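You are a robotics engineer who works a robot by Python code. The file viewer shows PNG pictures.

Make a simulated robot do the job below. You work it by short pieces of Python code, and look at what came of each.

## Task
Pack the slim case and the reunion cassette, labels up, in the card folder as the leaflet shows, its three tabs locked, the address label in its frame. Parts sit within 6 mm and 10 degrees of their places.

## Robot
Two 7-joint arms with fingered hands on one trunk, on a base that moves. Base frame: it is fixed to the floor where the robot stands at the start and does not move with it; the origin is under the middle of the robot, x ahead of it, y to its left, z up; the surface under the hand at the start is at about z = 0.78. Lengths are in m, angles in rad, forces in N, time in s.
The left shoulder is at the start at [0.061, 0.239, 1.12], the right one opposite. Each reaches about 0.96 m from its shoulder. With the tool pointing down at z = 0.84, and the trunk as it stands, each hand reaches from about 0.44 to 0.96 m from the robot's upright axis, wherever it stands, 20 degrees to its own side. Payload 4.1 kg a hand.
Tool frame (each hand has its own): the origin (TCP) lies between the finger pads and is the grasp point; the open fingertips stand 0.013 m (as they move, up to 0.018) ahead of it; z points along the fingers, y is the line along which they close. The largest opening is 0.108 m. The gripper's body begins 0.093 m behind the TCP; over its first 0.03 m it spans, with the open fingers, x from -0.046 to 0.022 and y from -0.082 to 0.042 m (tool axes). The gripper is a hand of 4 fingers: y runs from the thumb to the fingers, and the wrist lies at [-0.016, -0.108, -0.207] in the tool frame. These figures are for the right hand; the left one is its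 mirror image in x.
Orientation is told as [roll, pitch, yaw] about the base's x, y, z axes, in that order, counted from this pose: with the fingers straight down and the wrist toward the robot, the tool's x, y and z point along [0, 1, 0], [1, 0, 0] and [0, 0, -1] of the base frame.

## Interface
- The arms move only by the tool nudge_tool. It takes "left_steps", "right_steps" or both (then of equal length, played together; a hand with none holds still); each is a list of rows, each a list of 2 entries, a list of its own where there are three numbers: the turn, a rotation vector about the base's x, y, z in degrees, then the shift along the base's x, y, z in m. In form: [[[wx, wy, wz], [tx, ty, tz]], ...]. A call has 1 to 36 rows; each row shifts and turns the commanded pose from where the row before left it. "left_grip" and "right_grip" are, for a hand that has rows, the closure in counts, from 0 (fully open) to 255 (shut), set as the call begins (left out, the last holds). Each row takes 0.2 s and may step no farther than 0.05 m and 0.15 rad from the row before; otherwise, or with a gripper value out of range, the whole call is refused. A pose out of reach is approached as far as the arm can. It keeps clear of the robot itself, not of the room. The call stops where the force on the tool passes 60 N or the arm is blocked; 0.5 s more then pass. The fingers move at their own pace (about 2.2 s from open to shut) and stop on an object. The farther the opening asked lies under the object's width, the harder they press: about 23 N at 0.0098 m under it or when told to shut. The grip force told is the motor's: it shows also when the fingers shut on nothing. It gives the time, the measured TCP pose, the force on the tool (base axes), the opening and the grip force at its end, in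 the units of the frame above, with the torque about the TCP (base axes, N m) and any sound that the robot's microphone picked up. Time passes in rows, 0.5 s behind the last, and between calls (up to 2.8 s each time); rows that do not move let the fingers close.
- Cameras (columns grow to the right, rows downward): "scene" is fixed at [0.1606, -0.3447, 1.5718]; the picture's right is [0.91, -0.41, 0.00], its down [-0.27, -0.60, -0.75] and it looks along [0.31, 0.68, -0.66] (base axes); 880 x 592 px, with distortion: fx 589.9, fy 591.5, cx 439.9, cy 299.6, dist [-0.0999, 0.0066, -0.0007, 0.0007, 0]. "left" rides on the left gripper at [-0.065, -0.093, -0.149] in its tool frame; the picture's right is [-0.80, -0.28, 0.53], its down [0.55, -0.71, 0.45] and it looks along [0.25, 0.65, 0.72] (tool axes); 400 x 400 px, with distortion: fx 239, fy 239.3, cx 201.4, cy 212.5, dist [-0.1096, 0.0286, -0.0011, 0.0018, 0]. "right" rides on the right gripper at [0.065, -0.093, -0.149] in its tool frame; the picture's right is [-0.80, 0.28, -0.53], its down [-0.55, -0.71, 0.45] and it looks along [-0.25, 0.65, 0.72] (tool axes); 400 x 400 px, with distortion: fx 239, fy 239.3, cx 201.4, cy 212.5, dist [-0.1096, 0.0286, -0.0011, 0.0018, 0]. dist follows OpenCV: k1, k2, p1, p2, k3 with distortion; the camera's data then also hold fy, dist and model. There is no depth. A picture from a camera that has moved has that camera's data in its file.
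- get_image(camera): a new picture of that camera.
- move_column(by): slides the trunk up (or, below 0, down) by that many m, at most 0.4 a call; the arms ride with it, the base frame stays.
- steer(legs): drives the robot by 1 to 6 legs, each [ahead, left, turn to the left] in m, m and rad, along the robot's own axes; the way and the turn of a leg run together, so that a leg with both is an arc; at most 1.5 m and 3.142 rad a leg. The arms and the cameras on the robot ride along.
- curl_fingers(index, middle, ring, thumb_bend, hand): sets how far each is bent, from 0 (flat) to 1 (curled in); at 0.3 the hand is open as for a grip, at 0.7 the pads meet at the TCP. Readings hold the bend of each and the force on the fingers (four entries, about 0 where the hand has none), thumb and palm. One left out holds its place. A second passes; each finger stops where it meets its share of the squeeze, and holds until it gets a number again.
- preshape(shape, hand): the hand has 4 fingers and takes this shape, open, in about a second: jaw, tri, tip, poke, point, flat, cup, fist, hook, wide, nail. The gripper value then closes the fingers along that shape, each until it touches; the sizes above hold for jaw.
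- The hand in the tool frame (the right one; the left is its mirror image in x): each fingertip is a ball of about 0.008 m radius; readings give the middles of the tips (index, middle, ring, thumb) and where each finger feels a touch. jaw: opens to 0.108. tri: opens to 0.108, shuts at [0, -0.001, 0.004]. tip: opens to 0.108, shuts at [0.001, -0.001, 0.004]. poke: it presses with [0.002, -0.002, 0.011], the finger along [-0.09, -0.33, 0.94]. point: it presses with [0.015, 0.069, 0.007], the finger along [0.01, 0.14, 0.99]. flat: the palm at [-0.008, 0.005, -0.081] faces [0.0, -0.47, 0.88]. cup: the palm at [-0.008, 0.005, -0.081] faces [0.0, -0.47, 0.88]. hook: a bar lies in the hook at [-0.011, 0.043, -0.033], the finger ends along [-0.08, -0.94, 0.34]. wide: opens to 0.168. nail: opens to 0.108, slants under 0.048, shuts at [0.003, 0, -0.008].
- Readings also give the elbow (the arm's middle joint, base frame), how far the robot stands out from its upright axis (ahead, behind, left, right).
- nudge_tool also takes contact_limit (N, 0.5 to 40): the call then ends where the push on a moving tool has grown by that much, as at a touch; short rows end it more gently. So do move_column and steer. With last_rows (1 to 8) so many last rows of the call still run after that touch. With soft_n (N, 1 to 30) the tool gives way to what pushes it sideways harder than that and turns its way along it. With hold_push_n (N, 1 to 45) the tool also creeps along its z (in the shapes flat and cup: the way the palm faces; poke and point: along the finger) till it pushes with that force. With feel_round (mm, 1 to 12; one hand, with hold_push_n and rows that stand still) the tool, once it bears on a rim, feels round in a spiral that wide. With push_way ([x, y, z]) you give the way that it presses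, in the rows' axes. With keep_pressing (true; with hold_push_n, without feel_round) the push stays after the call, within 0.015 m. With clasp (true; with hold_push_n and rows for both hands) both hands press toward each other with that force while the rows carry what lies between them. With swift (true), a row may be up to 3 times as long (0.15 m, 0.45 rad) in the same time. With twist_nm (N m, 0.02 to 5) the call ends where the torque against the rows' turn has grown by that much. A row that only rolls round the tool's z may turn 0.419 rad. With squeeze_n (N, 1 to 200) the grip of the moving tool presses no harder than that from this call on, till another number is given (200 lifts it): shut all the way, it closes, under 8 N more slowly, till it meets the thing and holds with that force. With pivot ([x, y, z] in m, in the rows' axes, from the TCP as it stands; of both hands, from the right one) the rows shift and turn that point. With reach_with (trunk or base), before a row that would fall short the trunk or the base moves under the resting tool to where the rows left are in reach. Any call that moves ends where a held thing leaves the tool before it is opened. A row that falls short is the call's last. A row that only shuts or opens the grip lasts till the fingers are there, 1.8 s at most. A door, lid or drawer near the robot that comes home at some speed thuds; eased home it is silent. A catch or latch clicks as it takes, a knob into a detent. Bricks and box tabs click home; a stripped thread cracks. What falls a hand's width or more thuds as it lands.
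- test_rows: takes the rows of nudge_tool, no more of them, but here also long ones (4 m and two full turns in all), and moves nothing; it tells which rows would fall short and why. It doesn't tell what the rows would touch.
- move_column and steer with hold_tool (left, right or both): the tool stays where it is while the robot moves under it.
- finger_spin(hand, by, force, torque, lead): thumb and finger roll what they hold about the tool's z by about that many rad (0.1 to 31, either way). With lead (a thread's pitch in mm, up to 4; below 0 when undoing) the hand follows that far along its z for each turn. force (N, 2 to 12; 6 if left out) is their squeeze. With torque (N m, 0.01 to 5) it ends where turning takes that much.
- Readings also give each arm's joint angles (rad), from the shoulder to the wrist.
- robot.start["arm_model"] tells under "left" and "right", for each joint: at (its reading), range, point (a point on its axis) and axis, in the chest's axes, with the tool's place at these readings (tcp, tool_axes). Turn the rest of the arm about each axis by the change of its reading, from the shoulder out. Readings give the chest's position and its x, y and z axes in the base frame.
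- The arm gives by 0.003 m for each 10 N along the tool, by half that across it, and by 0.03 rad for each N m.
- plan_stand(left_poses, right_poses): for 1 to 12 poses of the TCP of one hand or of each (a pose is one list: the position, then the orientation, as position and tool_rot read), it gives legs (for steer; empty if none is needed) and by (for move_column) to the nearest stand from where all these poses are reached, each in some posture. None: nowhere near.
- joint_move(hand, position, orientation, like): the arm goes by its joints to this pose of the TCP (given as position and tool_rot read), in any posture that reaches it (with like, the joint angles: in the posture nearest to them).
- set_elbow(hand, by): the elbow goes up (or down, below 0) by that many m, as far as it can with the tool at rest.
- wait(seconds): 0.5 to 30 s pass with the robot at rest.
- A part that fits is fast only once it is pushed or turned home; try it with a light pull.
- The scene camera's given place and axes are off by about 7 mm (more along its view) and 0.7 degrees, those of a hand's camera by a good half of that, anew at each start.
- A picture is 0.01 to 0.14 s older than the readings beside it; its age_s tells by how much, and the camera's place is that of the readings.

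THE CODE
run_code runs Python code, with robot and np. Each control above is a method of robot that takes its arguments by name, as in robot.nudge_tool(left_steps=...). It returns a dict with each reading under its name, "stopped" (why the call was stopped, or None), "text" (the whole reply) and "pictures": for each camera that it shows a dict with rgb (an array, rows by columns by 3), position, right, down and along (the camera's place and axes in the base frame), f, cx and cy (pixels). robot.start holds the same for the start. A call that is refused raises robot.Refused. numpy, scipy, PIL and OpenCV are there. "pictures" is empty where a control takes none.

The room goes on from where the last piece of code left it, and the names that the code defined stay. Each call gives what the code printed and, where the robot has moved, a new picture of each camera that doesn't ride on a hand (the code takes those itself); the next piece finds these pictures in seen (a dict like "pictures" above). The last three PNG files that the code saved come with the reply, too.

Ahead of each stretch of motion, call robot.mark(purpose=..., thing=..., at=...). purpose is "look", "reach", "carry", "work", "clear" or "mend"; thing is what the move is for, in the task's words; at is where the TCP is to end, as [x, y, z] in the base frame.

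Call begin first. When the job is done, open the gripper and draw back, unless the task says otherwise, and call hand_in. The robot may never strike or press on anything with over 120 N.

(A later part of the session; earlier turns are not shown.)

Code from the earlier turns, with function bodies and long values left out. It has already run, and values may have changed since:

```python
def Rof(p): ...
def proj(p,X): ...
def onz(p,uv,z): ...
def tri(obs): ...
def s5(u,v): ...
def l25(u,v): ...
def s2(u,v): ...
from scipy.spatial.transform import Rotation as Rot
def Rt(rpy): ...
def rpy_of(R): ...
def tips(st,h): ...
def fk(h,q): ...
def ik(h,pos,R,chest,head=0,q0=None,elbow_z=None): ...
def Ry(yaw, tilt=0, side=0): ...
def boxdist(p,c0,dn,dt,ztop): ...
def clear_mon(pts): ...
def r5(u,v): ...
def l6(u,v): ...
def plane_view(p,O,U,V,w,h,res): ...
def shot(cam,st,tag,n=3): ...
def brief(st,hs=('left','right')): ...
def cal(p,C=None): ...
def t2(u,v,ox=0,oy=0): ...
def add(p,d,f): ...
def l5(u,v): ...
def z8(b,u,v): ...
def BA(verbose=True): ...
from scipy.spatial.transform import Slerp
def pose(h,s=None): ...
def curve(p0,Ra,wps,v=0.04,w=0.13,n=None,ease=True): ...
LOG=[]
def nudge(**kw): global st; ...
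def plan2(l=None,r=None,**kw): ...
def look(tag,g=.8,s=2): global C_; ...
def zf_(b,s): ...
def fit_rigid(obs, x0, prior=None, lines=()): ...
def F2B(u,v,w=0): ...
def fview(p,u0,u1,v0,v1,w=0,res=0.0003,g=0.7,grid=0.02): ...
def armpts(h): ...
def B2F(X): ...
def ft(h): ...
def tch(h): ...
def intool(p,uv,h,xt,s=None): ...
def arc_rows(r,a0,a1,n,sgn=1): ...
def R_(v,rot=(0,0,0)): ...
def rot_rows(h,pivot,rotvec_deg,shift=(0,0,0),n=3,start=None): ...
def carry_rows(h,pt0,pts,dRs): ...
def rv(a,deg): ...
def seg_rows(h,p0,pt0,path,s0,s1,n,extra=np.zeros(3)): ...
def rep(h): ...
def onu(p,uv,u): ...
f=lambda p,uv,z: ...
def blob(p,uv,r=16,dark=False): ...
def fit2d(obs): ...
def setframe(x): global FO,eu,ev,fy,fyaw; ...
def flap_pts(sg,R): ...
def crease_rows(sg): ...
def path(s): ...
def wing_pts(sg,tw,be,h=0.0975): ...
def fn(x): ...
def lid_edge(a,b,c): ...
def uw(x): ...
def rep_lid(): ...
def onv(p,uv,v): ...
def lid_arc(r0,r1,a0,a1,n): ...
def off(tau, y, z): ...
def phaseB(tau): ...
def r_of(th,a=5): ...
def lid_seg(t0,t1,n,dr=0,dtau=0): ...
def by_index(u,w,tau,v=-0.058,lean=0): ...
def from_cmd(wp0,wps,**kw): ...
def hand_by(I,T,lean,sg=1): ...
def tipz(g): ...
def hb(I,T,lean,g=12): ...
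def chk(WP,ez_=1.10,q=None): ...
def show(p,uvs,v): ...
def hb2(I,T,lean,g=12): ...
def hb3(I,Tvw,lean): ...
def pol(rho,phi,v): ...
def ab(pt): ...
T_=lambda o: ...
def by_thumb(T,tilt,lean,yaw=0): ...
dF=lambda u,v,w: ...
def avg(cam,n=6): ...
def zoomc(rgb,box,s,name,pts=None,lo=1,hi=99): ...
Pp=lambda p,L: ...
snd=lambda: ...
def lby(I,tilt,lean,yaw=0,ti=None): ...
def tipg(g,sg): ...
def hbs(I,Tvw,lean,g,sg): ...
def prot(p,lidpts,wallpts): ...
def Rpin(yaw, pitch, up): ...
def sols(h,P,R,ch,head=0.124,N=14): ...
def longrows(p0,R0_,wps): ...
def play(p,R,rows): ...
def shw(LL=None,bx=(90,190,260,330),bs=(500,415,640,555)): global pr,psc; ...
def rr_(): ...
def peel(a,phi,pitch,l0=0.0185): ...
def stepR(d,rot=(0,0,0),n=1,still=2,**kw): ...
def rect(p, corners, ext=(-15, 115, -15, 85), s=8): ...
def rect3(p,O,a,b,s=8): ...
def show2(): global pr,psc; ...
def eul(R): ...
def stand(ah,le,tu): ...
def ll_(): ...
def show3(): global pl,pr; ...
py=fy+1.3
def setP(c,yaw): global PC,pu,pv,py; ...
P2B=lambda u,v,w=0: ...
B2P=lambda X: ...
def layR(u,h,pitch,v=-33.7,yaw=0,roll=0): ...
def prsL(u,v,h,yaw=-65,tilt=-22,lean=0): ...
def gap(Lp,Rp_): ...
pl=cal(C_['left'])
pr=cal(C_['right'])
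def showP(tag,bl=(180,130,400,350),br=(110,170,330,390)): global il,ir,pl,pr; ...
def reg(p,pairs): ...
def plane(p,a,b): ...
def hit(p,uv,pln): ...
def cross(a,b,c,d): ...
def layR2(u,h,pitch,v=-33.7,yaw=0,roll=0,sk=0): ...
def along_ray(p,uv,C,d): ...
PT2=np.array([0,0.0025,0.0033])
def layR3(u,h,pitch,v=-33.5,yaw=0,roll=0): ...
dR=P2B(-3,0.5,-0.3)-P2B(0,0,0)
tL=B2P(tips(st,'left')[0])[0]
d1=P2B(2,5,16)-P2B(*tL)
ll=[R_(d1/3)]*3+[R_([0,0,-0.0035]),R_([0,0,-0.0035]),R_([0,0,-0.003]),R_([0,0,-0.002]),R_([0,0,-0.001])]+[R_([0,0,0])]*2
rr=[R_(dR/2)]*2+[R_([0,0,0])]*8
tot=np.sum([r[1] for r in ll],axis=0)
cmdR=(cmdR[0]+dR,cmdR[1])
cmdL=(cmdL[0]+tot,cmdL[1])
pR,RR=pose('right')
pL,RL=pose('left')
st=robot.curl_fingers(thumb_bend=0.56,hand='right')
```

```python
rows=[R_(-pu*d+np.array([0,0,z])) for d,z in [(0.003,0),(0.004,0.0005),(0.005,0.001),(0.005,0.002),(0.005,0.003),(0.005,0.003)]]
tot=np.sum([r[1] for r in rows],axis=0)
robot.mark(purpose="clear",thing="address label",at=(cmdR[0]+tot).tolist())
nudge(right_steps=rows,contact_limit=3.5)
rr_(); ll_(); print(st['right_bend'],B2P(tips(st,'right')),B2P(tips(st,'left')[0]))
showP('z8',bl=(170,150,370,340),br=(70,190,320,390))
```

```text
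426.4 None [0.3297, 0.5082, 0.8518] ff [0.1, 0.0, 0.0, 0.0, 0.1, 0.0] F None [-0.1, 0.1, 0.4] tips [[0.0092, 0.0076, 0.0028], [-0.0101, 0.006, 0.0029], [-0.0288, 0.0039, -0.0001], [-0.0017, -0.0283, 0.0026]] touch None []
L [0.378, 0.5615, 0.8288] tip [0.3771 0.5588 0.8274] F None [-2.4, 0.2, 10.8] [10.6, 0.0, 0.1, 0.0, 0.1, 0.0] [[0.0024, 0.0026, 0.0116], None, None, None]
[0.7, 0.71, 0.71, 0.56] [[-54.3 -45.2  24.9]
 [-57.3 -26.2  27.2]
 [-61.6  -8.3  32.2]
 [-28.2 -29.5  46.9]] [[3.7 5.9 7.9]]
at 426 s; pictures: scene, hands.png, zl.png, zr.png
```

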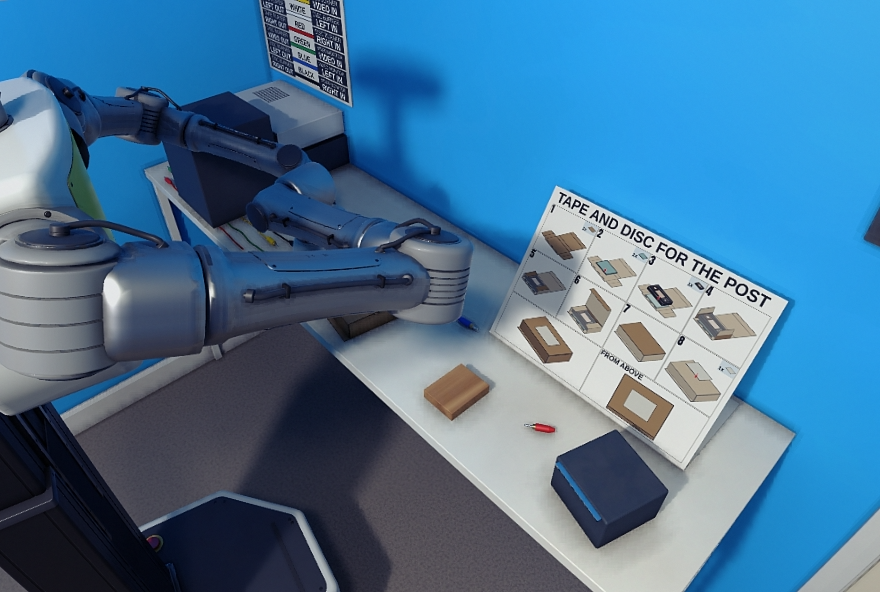

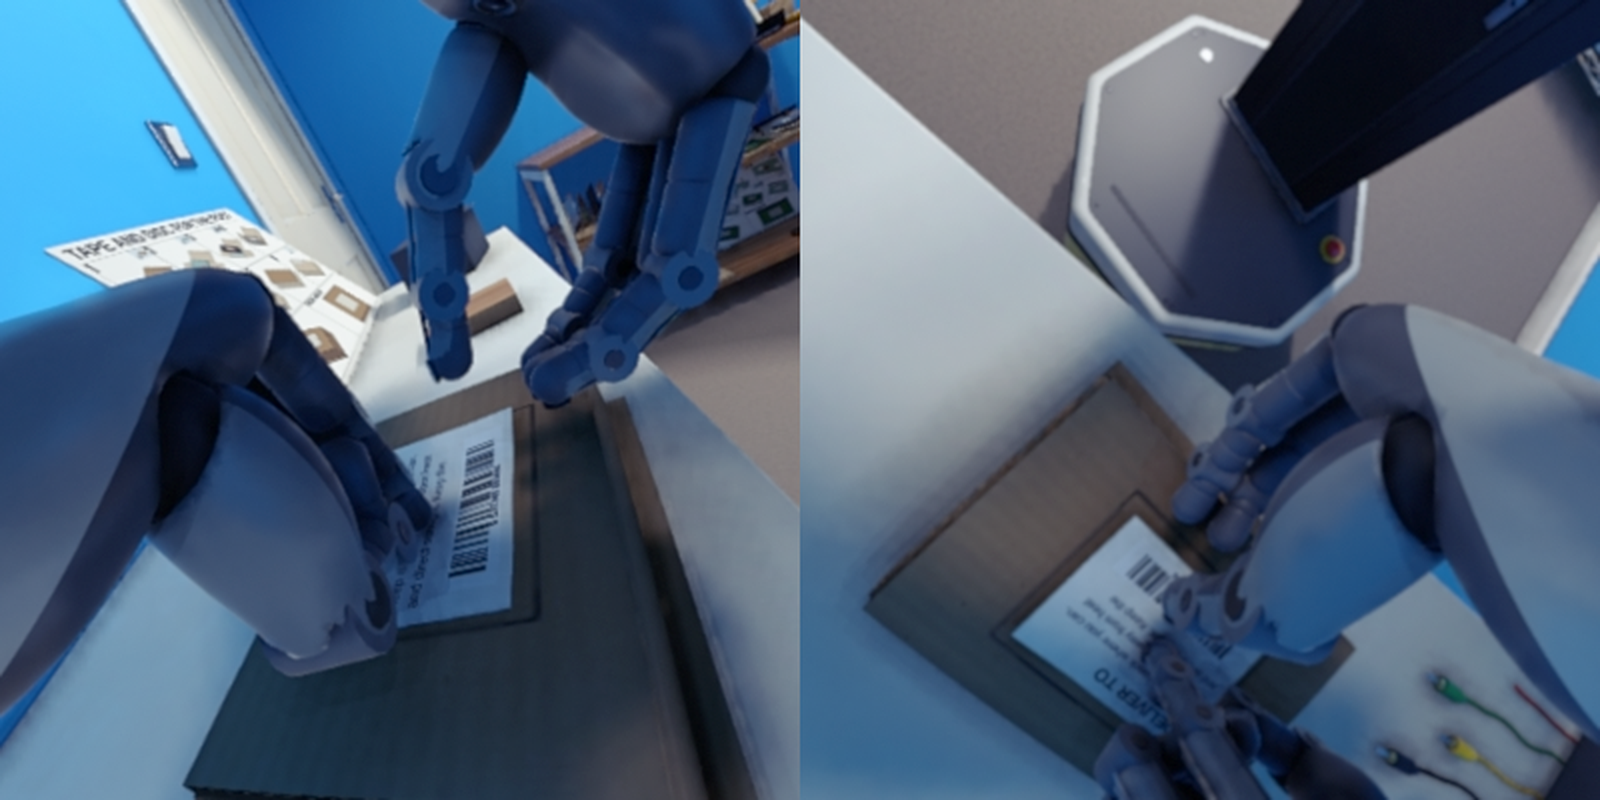

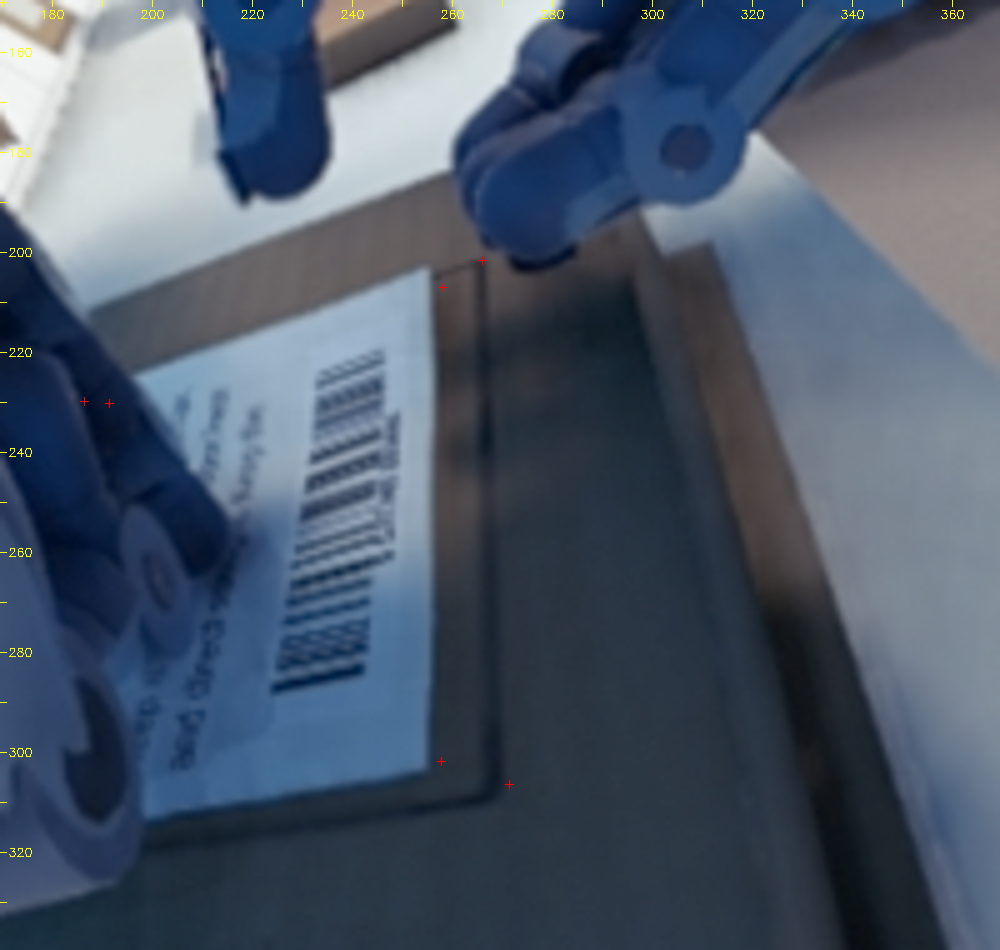

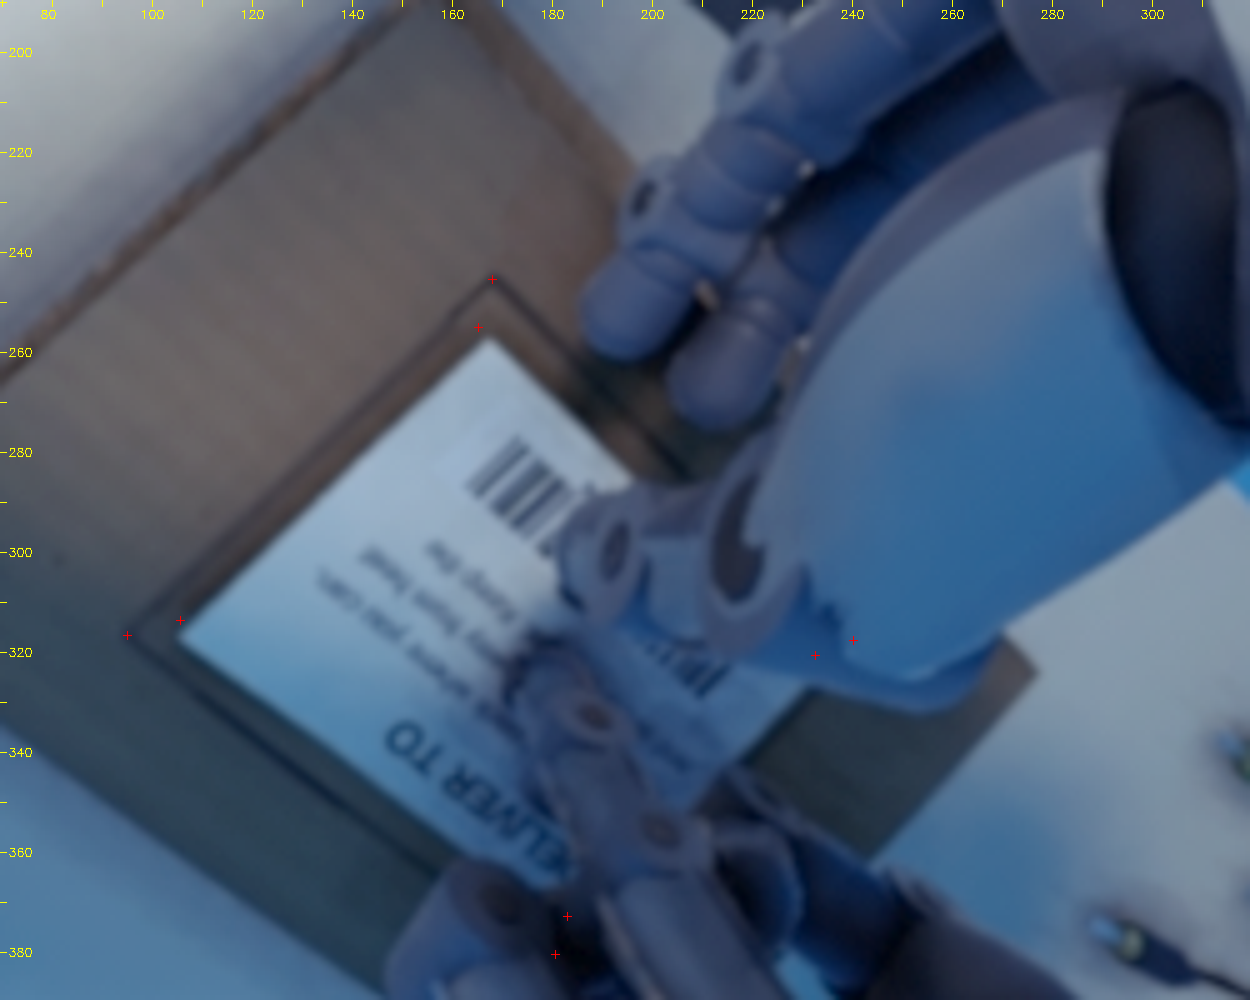

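```python
cmdR=(cmdR[0]+tot,cmdR[1])
ch=np.array(st['chest position']); ps=C_['scene']
print(st['right_joint angles'], armpts('right').round(3))
print('pack px',proj(ps,[P2B(70,100),P2B(70,-100),P2B(-70,-100,-39),P2B(-70,100,-39)]).round())
for tgt,yw,pt in [((0.36,0.12,0.97),-10,54),((0.36,0.02,0.98),-15,54),((0.33,0.10,0.96),-10,60),((0.38,0.15,0.95),0,54)]:
    Rr=Rpin(py+yw,pt,False)
    q,e1,e2,pts=ik('right',np.array(tgt),Rr,ch,0.123,q0=st['right_joint angles'],elbow_z=1.05)
    print(tgt,q.round(2),round(e1,4),'elbow',pts[3].round(2),'wrist',pts[5].round(2),'px',proj(ps,pts[[1,3,5]]).round().tolist(),proj(ps,tgt).round())
    print('  ',robot.test_rows(right_steps=longrows(*cmdR,[(cmdR[0]+[-0.01,-0.05,0.05],None),(np.array(tgt),Rr)]))['text'].split('\n')[0])
```

```text
[1.237, 0.22, -1.518, 1.89, 1.18, -1.389, -1.492] [[-0.015  0.158  1.253]
 [ 0.014  0.092  1.267]
 [ 0.122  0.103  1.228]
 [ 0.368  0.159  1.131]
 [ 0.345  0.264  1.108]
 [ 0.299  0.492  1.084]
 [ 0.296  0.496  1.029]]
pack px [[360. 247.]
 [409. 297.]
 [347. 340.]
 [303. 284.]]
(0.36, 0.12, 0.97) [ 0.63  0.96 -0.62  2.46  1.43 -1.96 -1.59] 0.017 elbow [ 0.25 -0.17  1.09] wrist [0.36 0.14 1.2 ] px [[49.0, 322.0], [444.0, 583.0], [426.0, 238.0]] [[433. 389.]]
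   right hand would fall short: row 2 (row 2: joint 4, 6 at its end (1 is at the shoulder); short by 0.108 m and 0.14 rad; another posture of the arm reaches the last pose; with reach_with the robot looks for a place from which the rows are in reach)
(0.36, 0.02, 0.98) [ 0.35  1.11 -0.28  2.46  1.47 -1.96 -1.79] 0.0149 elbow [ 0.16 -0.23  1.1 ] wrist [0.36 0.03 1.21] px [[44.0, 328.0], [374.0, 704.0], [468.0, 289.0]] [[466. 442.]]
   right hand would fall short: row 2 (row 2: joint 3, 4 at its end (1 is at the shoulder); short by 0.2 m and 0.209 rad; another posture of the arm reaches the last pose; with reach_with the robot looks for a place from which the rows are in reach)
(0.33, 0.1, 0.96) [ 0.56  1.   -0.56  2.46  1.56 -1.96 -1.61] 0.0188 elbow [ 0.23 -0.18  1.09] wrist [0.36 0.12 1.19] px [[48.0, 324.0], [431.0, 613.0], [435.0, 257.0]] [[418. 412.]]
   right hand would fall short: row 2 (row 2: joint 4, 6 at its end (1 is at the shoulder); short by 0.137 m and 0.157 rad; another posture of the arm reaches the last pose; with reach_with the robot looks for a place from which the rows are in reach)
(0.38, 0.15, 0.95) [ 0.62  0.89 -0.7   2.46  1.27 -1.96 -1.76] 0.005 elbow [ 0.25 -0.15  1.07] wrist [0.35 0.16 1.18] px [[48.0, 323.0], [438.0, 572.0], [411.0, 243.0]] [[437. 379.]]
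   every row is in reach
at 426 s; pictures: scene
```

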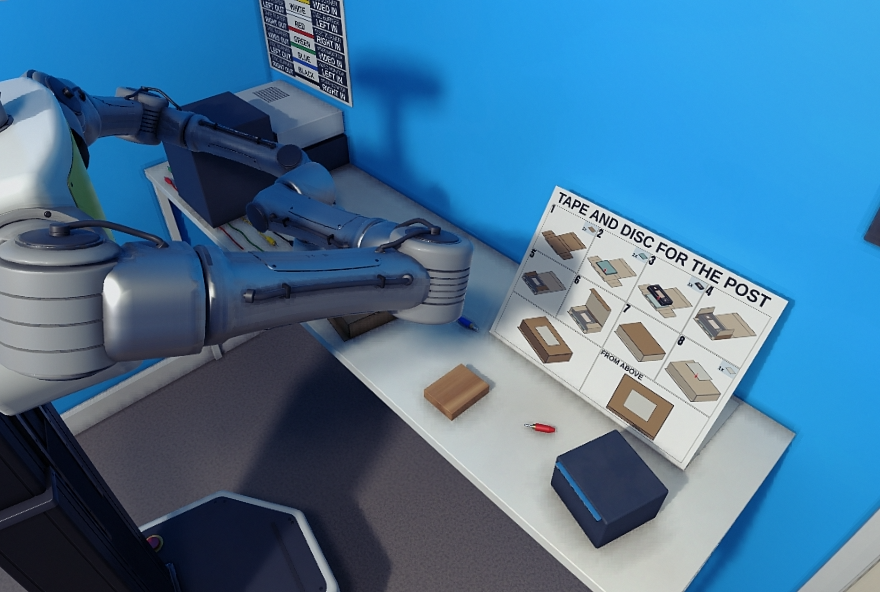

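```python
Lup=(cmdL[0]+P2B(0,0,10)-P2B(0,0,0),cmdL[1])
for tgt,yw,tl in [((0.43,0.20,0.93),90,0),((0.43,0.20,0.93),70,-10),((0.43,0.20,0.93),110,0),((0.44,0.16,0.93),80,-10)]:
    Rr=Ry(yw,tl)
    mid=(cmdR[0]+[0.0,-0.07,0.045],Slerp([0,1],Rot.from_matrix([cmdR[1],Rr]))([0.15]).as_matrix()[0])
    rr=curve(*cmdR,[mid,(np.array(tgt),Rr)],v=0.04,w=0.14)
    PP=play(*cmdR,rr); q=st['right_joint angles']; qs=[]
    for P in PP:
        q,e1,e2,pts=ik('right',*P,ch,0.123,q0=q,elbow_z=1.08); qs.append(q)
    print(tgt,yw,len(rr),q.round(2),round(e1,4),'min|q6|',np.abs(np.array(qs)[:,5]).min().round(2),'elbow',pts[3].round(2),'px',proj(ps,pts[[3,5]]).round().tolist(),proj(ps,tgt).round(),'gap',min(gap(Lup,P)[0] for P in PP))
    print('  ',robot.test_rows(right_steps=rr)['text'].split('\n')[0])
```

```text
(0.43, 0.2, 0.93) 90 17 [ 0.57  0.96 -0.62  2.16  1.43 -1.24 -0.42] 0.0 min|q6| 1.24 elbow [ 0.23 -0.17  1.08] px [[430.0, 602.0], [510.0, 287.0]] [[454. 354.]] gap 49
   every row is in reach
(0.43, 0.2, 0.93) 70 20 [ 0.42  1.05 -0.64  2.27  1.15 -0.91 -0.06] 0.0 min|q6| 0.91 elbow [ 0.18 -0.21  1.08] px [[391.0, 670.0], [483.0, 331.0]] [[454. 354.]] gap 47
   every row is in reach
(0.43, 0.2, 0.93) 110 15 [ 0.64  0.9  -0.6   2.03  1.63 -1.41 -0.79] 0.0 min|q6| 1.41 elbow [ 0.25 -0.15  1.08] px [[445.0, 566.0], [532.0, 273.0]] [[454. 354.]] gap 49
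   every row is in reach
(0.44, 0.16, 0.93) 80 19 [ 0.38  1.05 -0.47  2.16  1.49 -1.03 -0.47] 0.0 min|q6| 1.03 elbow [ 0.18 -0.21  1.08] px [[384.0, 680.0], [531.0, 348.0]] [[472. 370.]] gap 47
   every row is in reach
at 426 s; pictures: scene
```

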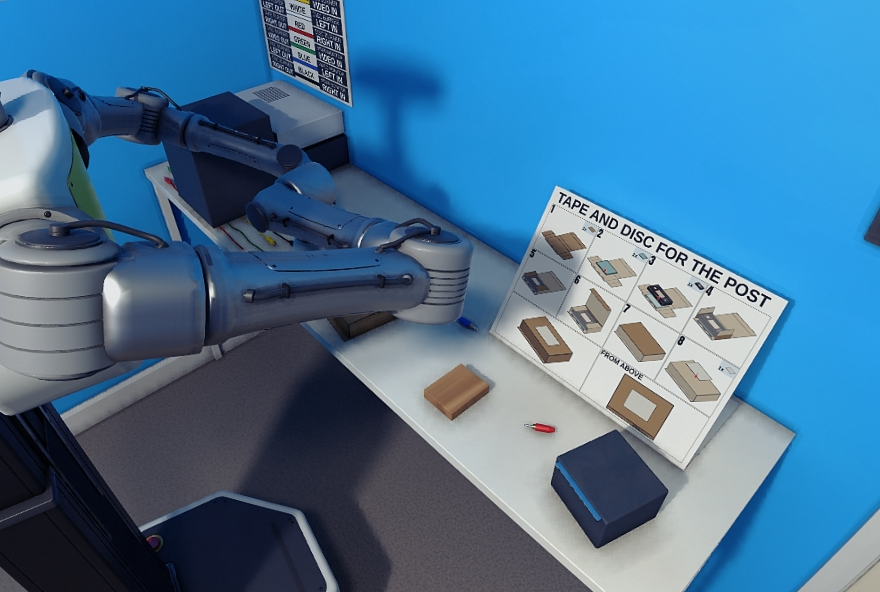

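```python
tgt=np.array((0.43,0.21,0.93)); Rr=Ry(95,0)
mid=(cmdR[0]+[0.0,-0.07,0.05],Slerp([0,1],Rot.from_matrix([cmdR[1],Rr]))([0.15]).as_matrix()[0])
rr=curve(*cmdR,[mid,(tgt,Rr)],v=0.04,w=0.14)
vec=lambda u,v,w: P2B(u,v,w)-P2B(0,0,0)
ll=[R_(vec(0,0,6)),R_(vec(0,0,5)),R_(vec(9,-1,2)),R_(vec(9,-1,0))]; ll+= [R_([0,0,0])]*(len(rr)-len(ll))
robot.mark(purpose="clear",thing="address label",at=tgt.tolist())
nudge(right_steps=rr,left_steps=ll,right_grip=0,squeeze_n=200); cmdR=(tgt,Rr); cmdL=(cmdL[0]+vec(18,-2,13),cmdL[1])
rr_(); ll_(); print(B2P(tips(st,'left')[0]),st['right_joint angles'],st['right_grip_width'])
showP('z9',bl=(170,150,370,340),br=(100,0,400,250))
```

```text
430.7 None [0.4307, 0.2091, 0.9293] ff [0.0, 0.0, 0.0, 0.0, 0.0, 0.0] F None [-0.4, 0.4, -0.1] tips [[0.0091, 0.0611, 0.0042], [-0.0096, 0.0606, 0.0033], [-0.0281, 0.0608, 0.001], [-0.0072, -0.0611, 0.0027]] touch None []
L [0.3948, 0.5607, 0.8356] tip [0.3925 0.5587 0.8337] F None [-0.6, -0.8, -0.4] [0.0, 0.0, 0.0, 0.0, 0.0, 0.0] None
[[18.8  3.1 14.2]] [0.789, 1.098, -0.908, 2.142, 1.574, -1.021, -0.494] 0.1036
at 431 s; pictures: scene, hands.png, zl.png, zr.png
```

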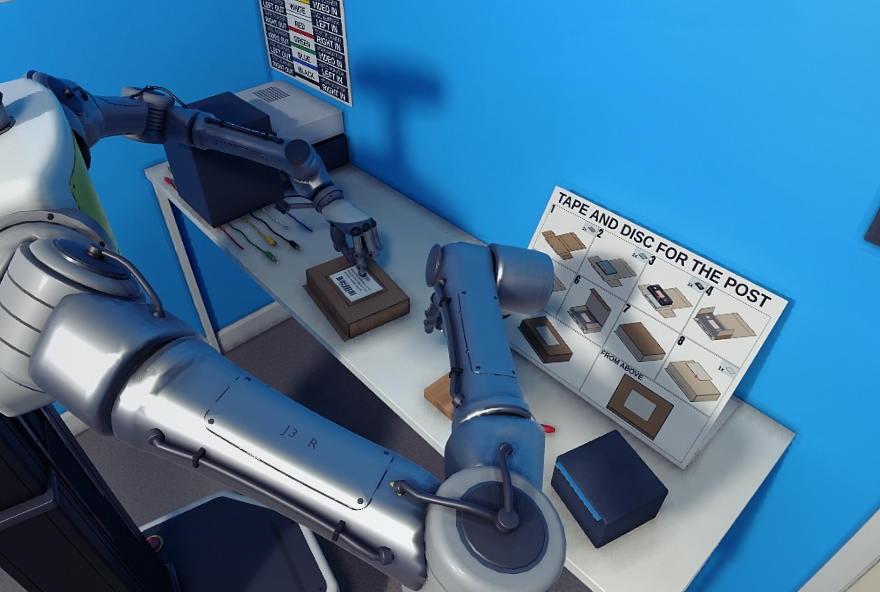

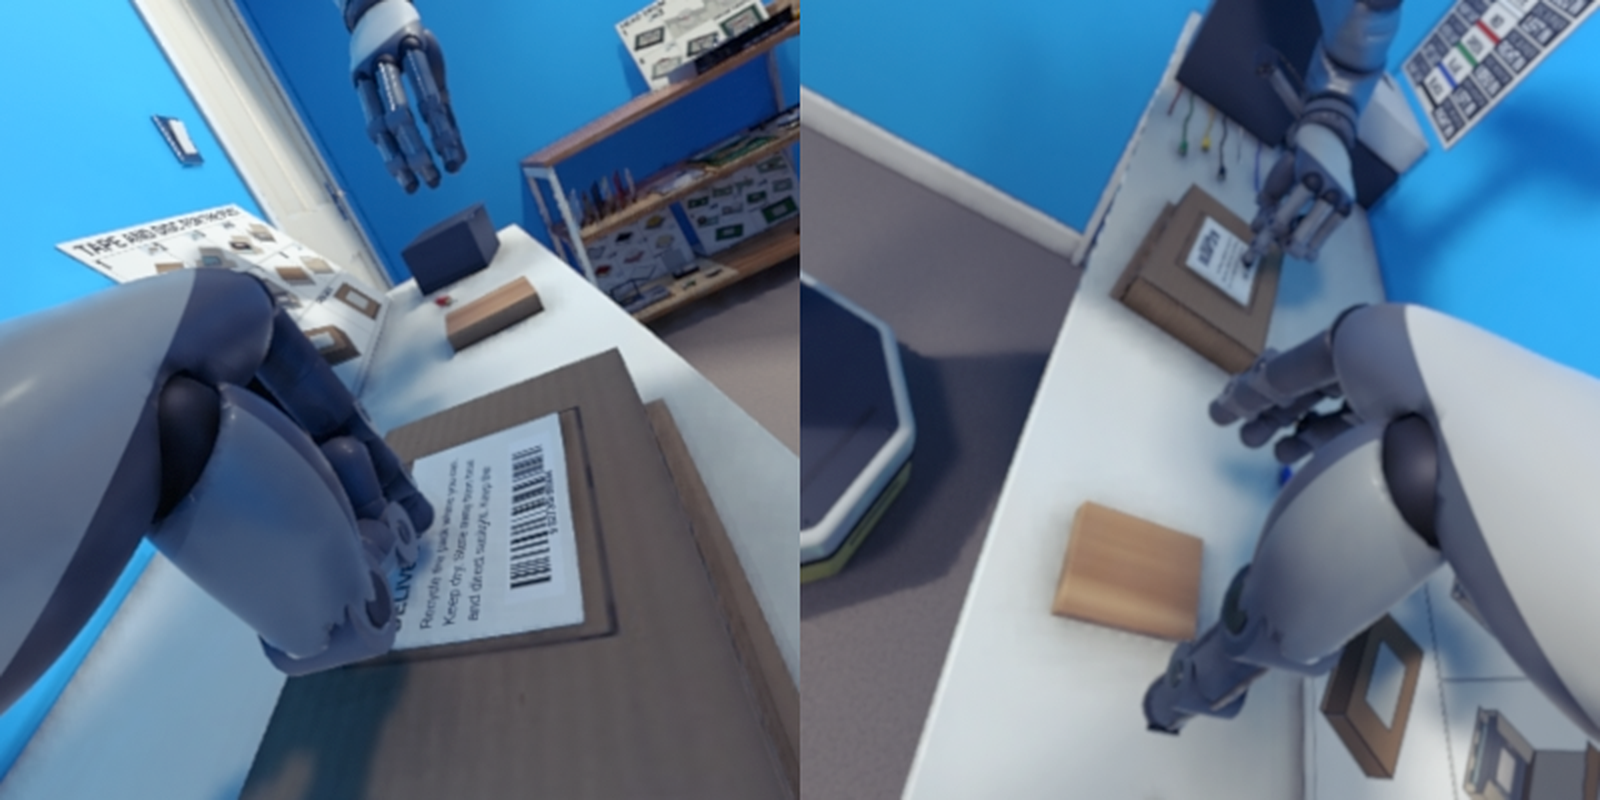

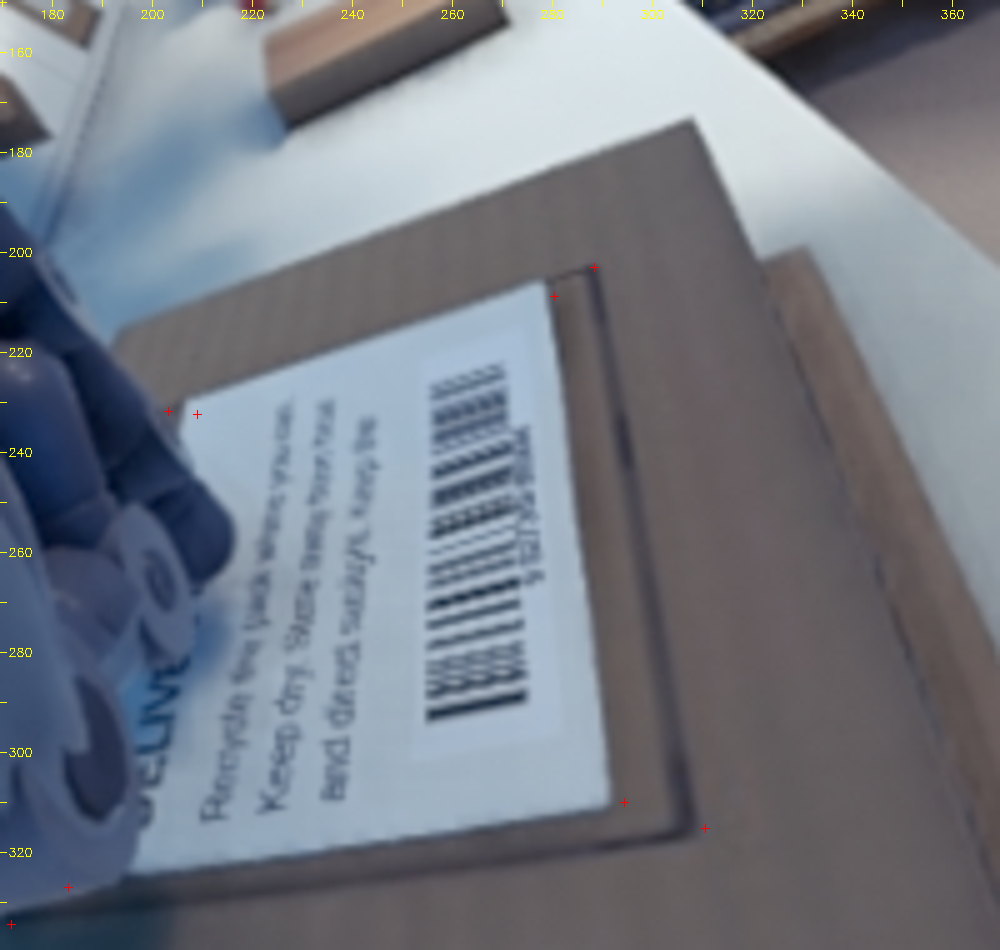

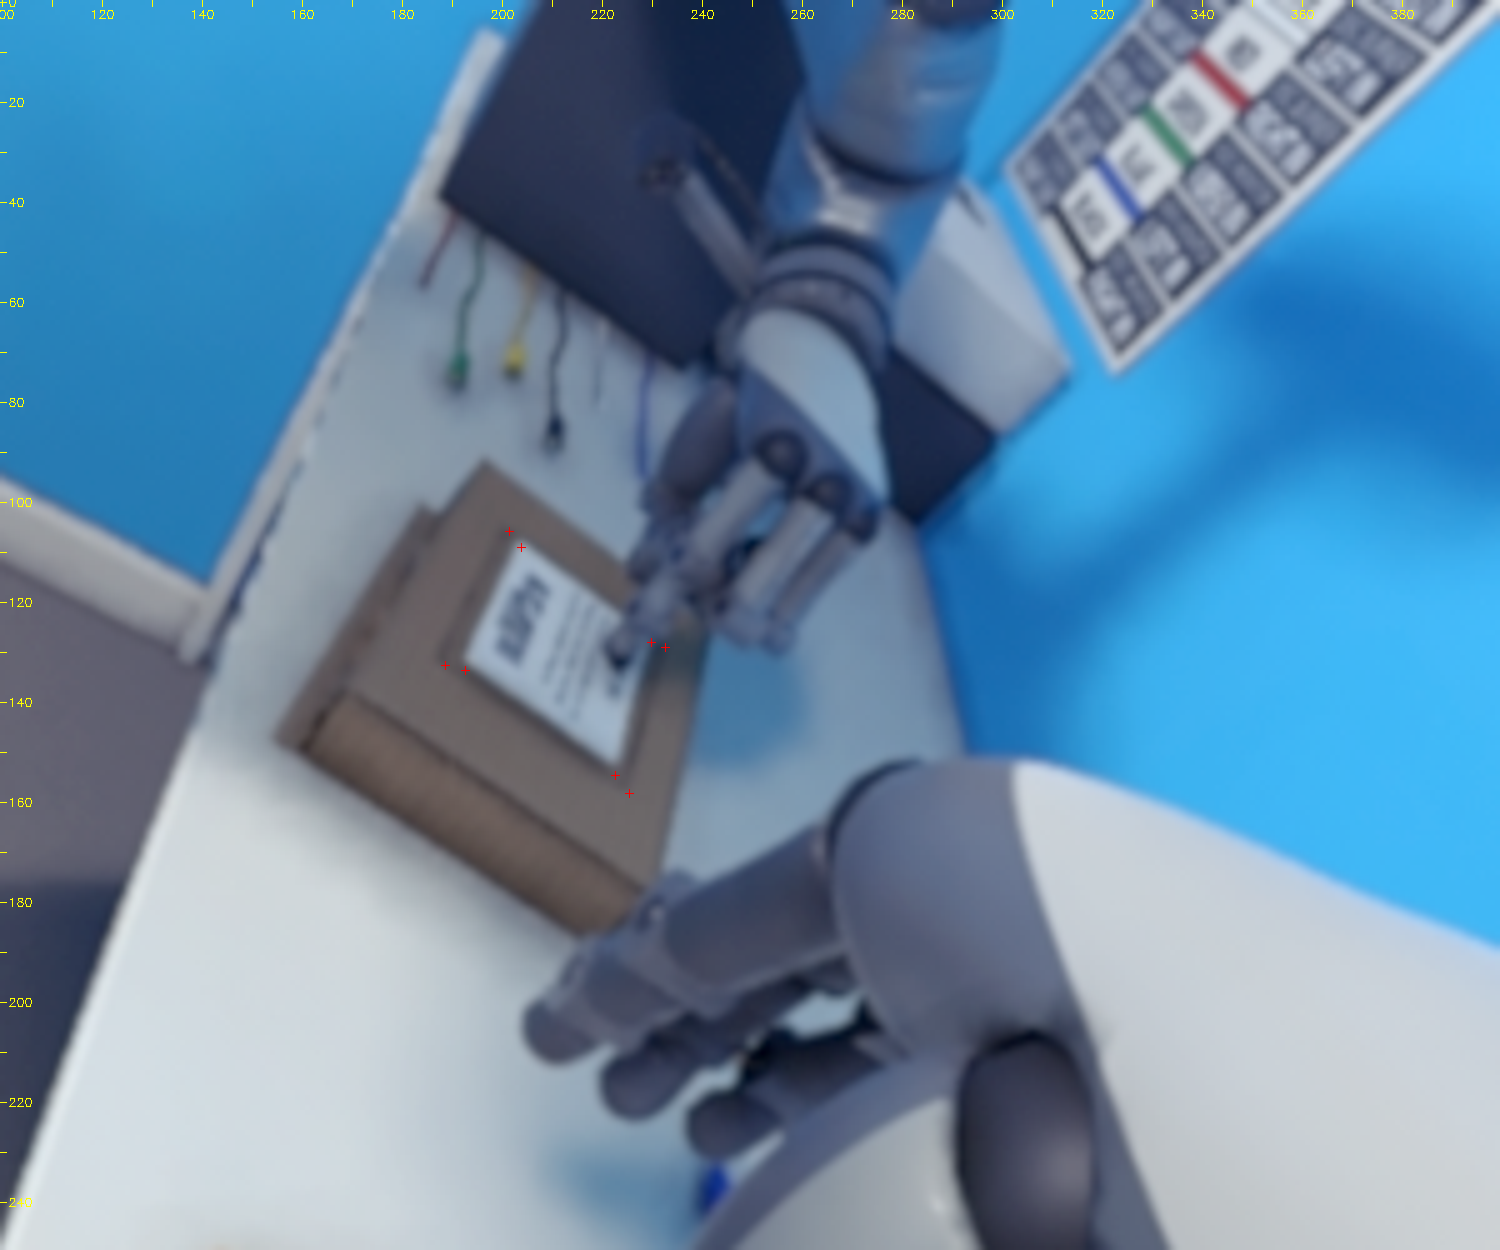

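```python
spots=[(0,0),(0,33),(-23,0),(-23,0),(0,-33),(0,-33),(23,0),(23,0)]
Z=R_([0,0,0]); pos=cmdL[0].copy(); dep=12.5
for i,(du,dv) in enumerate(spots):
    if i==0: rows=[R_(vec(0,0,-7)),R_(vec(0,0,-(dep-7))),Z]
    else: rows=[R_(vec(0,0,9)),R_(vec(du*.5,dv*.5,5)),R_(vec(du*.5,dv*.5,-2)),R_(vec(0,0,-7)),R_(vec(0,0,-5)),Z]
    pos=pos+np.sum([r[1] for r in rows],axis=0)
    robot.mark(purpose="work",thing="address label",at=pos.tolist())
    nudge(left_steps=rows)
    pL,RL=pose('left'); t=st.get('left_touch')
    print(st['t'],st['stopped'],B2P(tips(st,'left')[0])[0],'touch',B2P(pL+RL@np.array(t[0]))[0] if t and t[0] else None,st['left_contact_force'],st['left_finger forces'],'q6',st['left_joint angles'][5],'mon',round(clear_mon(armpts('left')),3),snd())
    F=st['left_contact_force'][2]
    if st['stopped'] or F<4 or F>22 or clear_mon(armpts('left'))<0.085: break
cmdL=(pos,cmdL[1])
showP('z10',bl=(150,170,370,380),br=(140,60,280,200))
```

```text
431.6 None [19.5  2.9  5.9] touch [24.9 -1.4 -0.1] [-3.1, 0.8, 12.1] [11.7, 0.1, 0.0, 0.0, 0.0, 0.1] q6 -0.578 mon 0.111 []
433.0 None [20.9 36.4  5.7] touch [26.8 32.7  0.7] [-0.6, 0.6, 8.5] [9.2, 0.0, 0.0, 0.0, 0.1, 0.1] q6 -0.661 mon 0.101 []
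434.2 None [-3.4 36.5  6.7] touch [ 2.8 32.6  1.1] [-1.4, 2.3, 11.4] [11.2, 0.0, 0.1, 0.1, 0.0, 0.0] q6 -0.611 mon 0.105 []
435.6 None [-26.7  36.    6.3] touch [-20.4  31.7   0.1] [-0.3, 0.8, 10.3] [10.3, 0.0, 0.0, 0.0, 0.0, 0.0] q6 -0.567 mon 0.105 []
436.8 None [-23.5   2.1   7.1] touch [-17.9  -1.7   0.4] [-1.0, 1.4, 11.4] [11.2, 0.1, 0.0, 0.1, 0.0, 0.0] q6 -0.485 mon 0.114 []
438.1 None [-24.4 -30.8   7. ] touch [-19.5 -35.5   1.2] [-1.1, 1.3, 10.0] [10.1, 0.0, 0.0, 0.0, 0.1, 0.0] q6 -0.393 mon 0.122 []
439.7 None [ -1.5 -30.2   7.6] touch [  3.9 -35.    0.9] [-3.6, 0.0, 10.8] [11.1, 0.1, 0.0, 0.0, 0.1, 0.0] q6 -0.45 mon 0.119 []
441.0 None [ 22.5 -31.    6.6] touch [ 27.4 -33.7  -0.7] [0.6, 1.0, 10.0] [9.7, 0.0, 0.0, 0.1, 0.0, 0.0] q6 -0.501 mon 0.117 []
at 441 s; pictures: scene, hands.png, zl.png, zr.png
```

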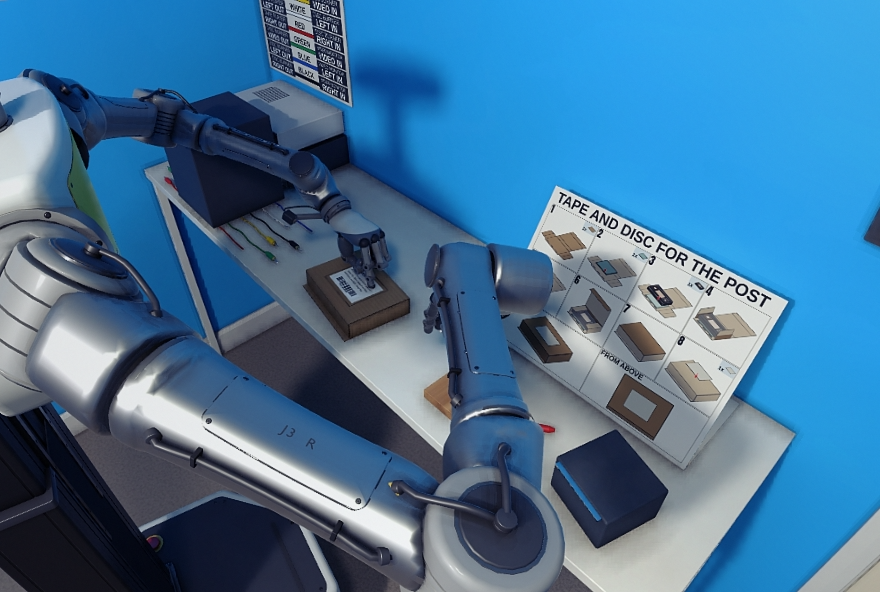

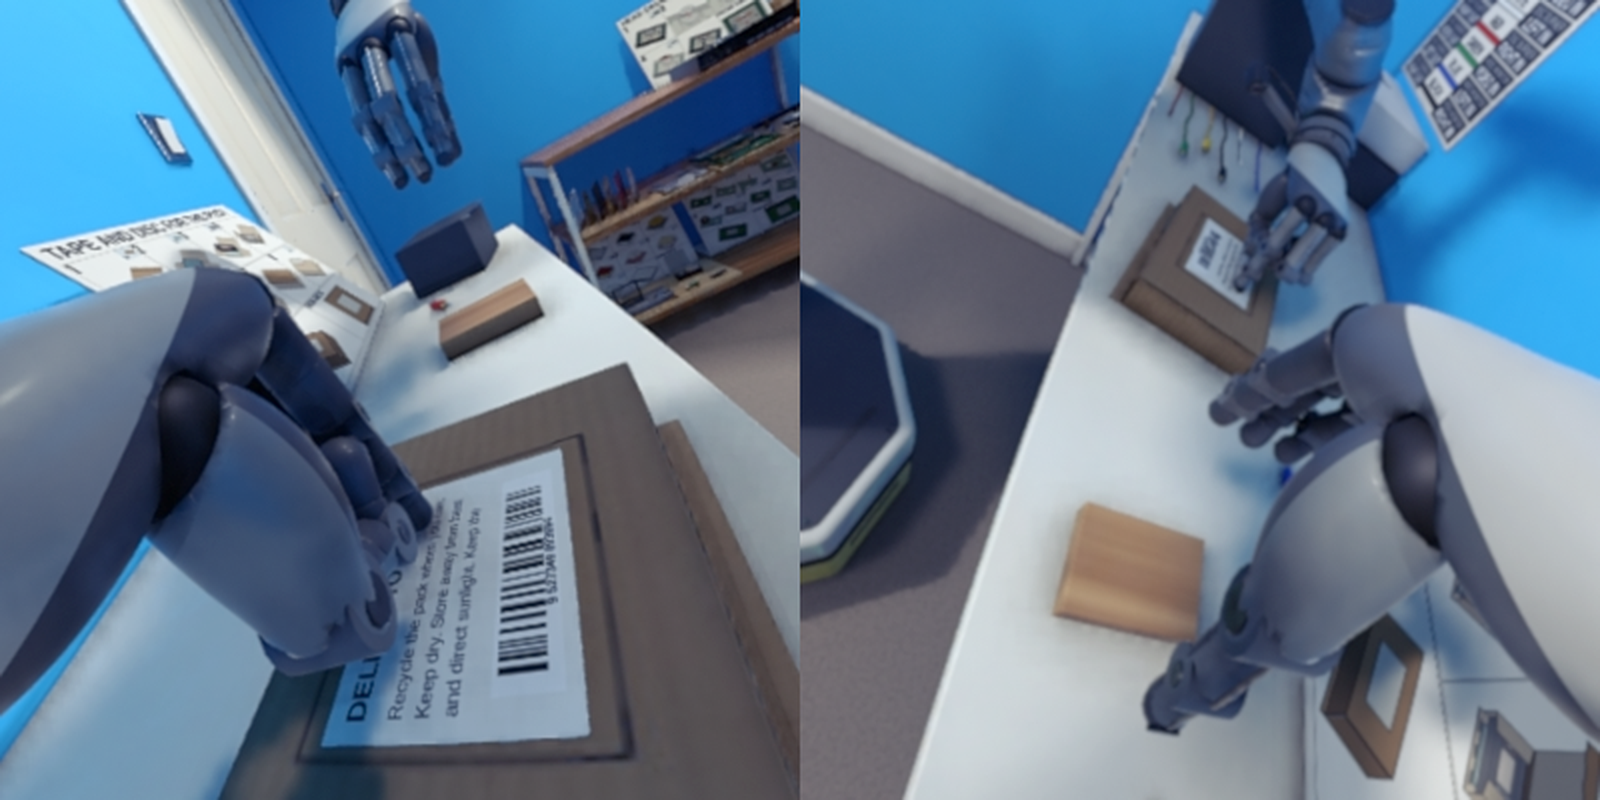

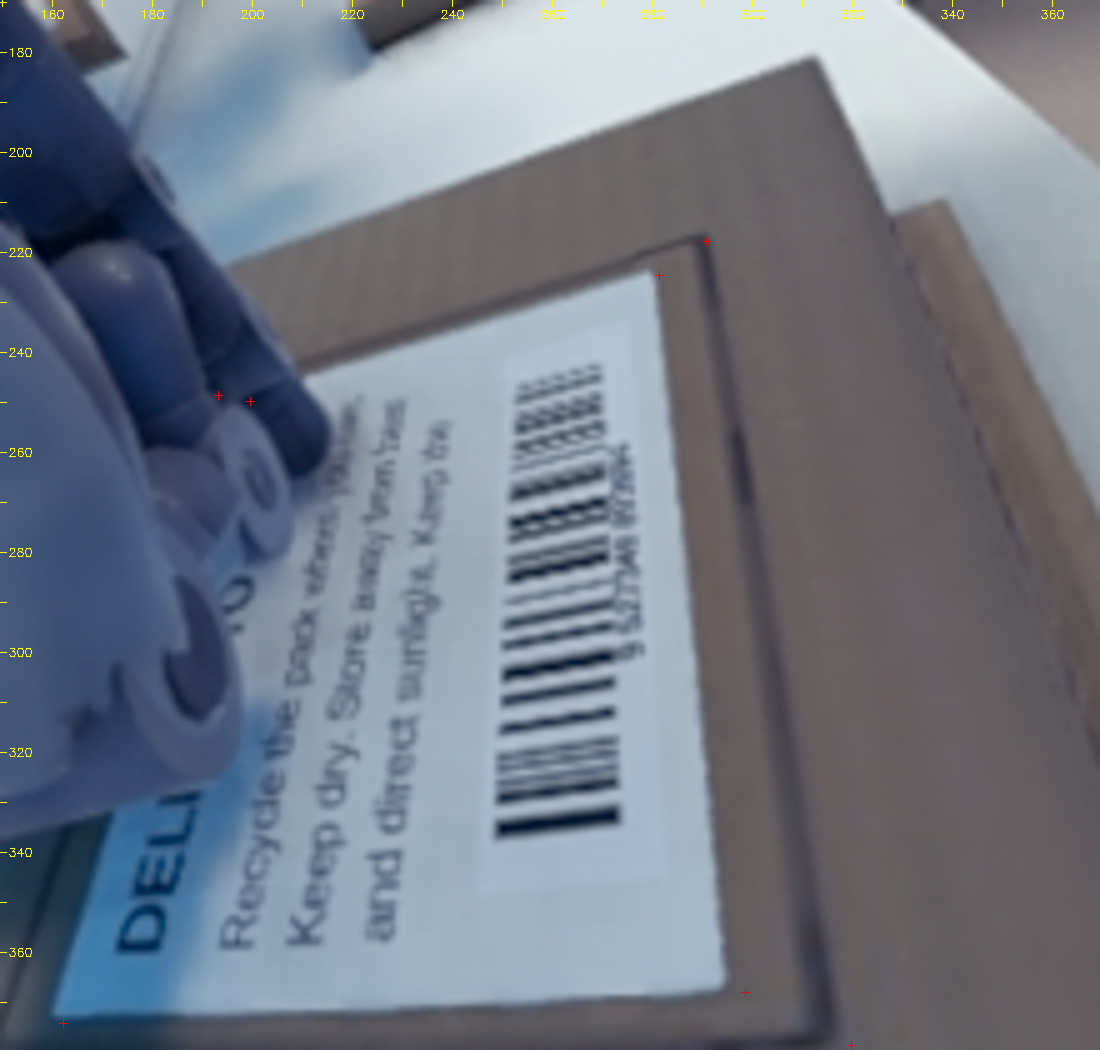

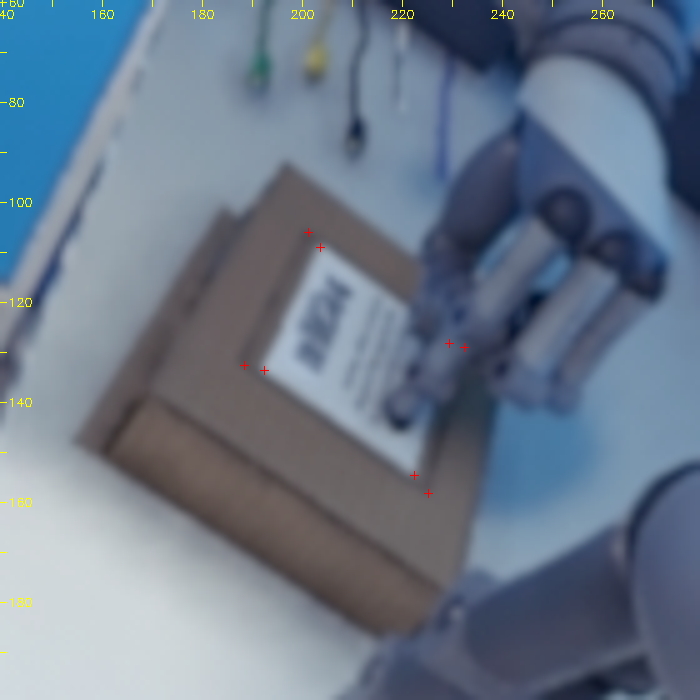

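```python
ch=np.array(st['chest position'])
w1=(cmdL[0]+vec(0,0,22),cmdL[1]); w2=(cmdL[0]+vec(45,95,135),cmdL[1])
ll=curve(*cmdL,[w1,w2],v=0.03)
q=st['left_joint angles']; cm=[]
for P in play(*cmdL,ll):
    q,e1,e2,pts=ik('left',*P,ch,0.123,q0=q,elbow_z=1.16); cm.append((round(clear_mon(pts),3),round(q[5],2)))
print(len(ll),cm); tr=robot.test_rows(left_steps=ll)['text']; print(tr.split('\n')[0])
if min(c for c,_ in cm)>0.09 and tr.startswith('every'):
    robot.mark(purpose="clear",thing="address label",at=w2[0].tolist())
    nudge(left_steps=ll); cmdL=w2
    ll_(); print(st['stopped'],clear_mon(armpts('left')))
    st=robot.preshape(shape='jaw',hand='left')
    print(st['left_grip_width'],st['right_grip_width'],B2P(tips(st,'left')))
    showP('z11',bl=(200,200,400,400),br=(140,60,280,200))
```

```text
7 [(np.float64(0.153), np.float64(-0.39)), (np.float64(0.153), np.float64(-0.42)), (np.float64(0.152), np.float64(-0.48)), (np.float64(0.152), np.float64(-0.57)), (np.float64(0.151), np.float64(-0.68)), (np.float64(0.151), np.float64(-0.78)), (np.float64(0.151), np.float64(-0.83))]
every row is in reach
L [0.4294, 0.6314, 0.9606] tip [0.428  0.6293 0.9577] F None [0.2, 0.4, 0.3] [0.1, 0.0, 0.1, 0.0, 0.0, 0.1] None
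None 0.16127650514780303
0.1024 0.1036 [[ 78.7  15.2 161. ]
 [ 92.5  23.1 157.9]
 [111.1  27.5 158.9]
 [ 58.6 118.7 111. ]]
at 444 s; pictures: scene, hands.png, zl.png, zr.png
```

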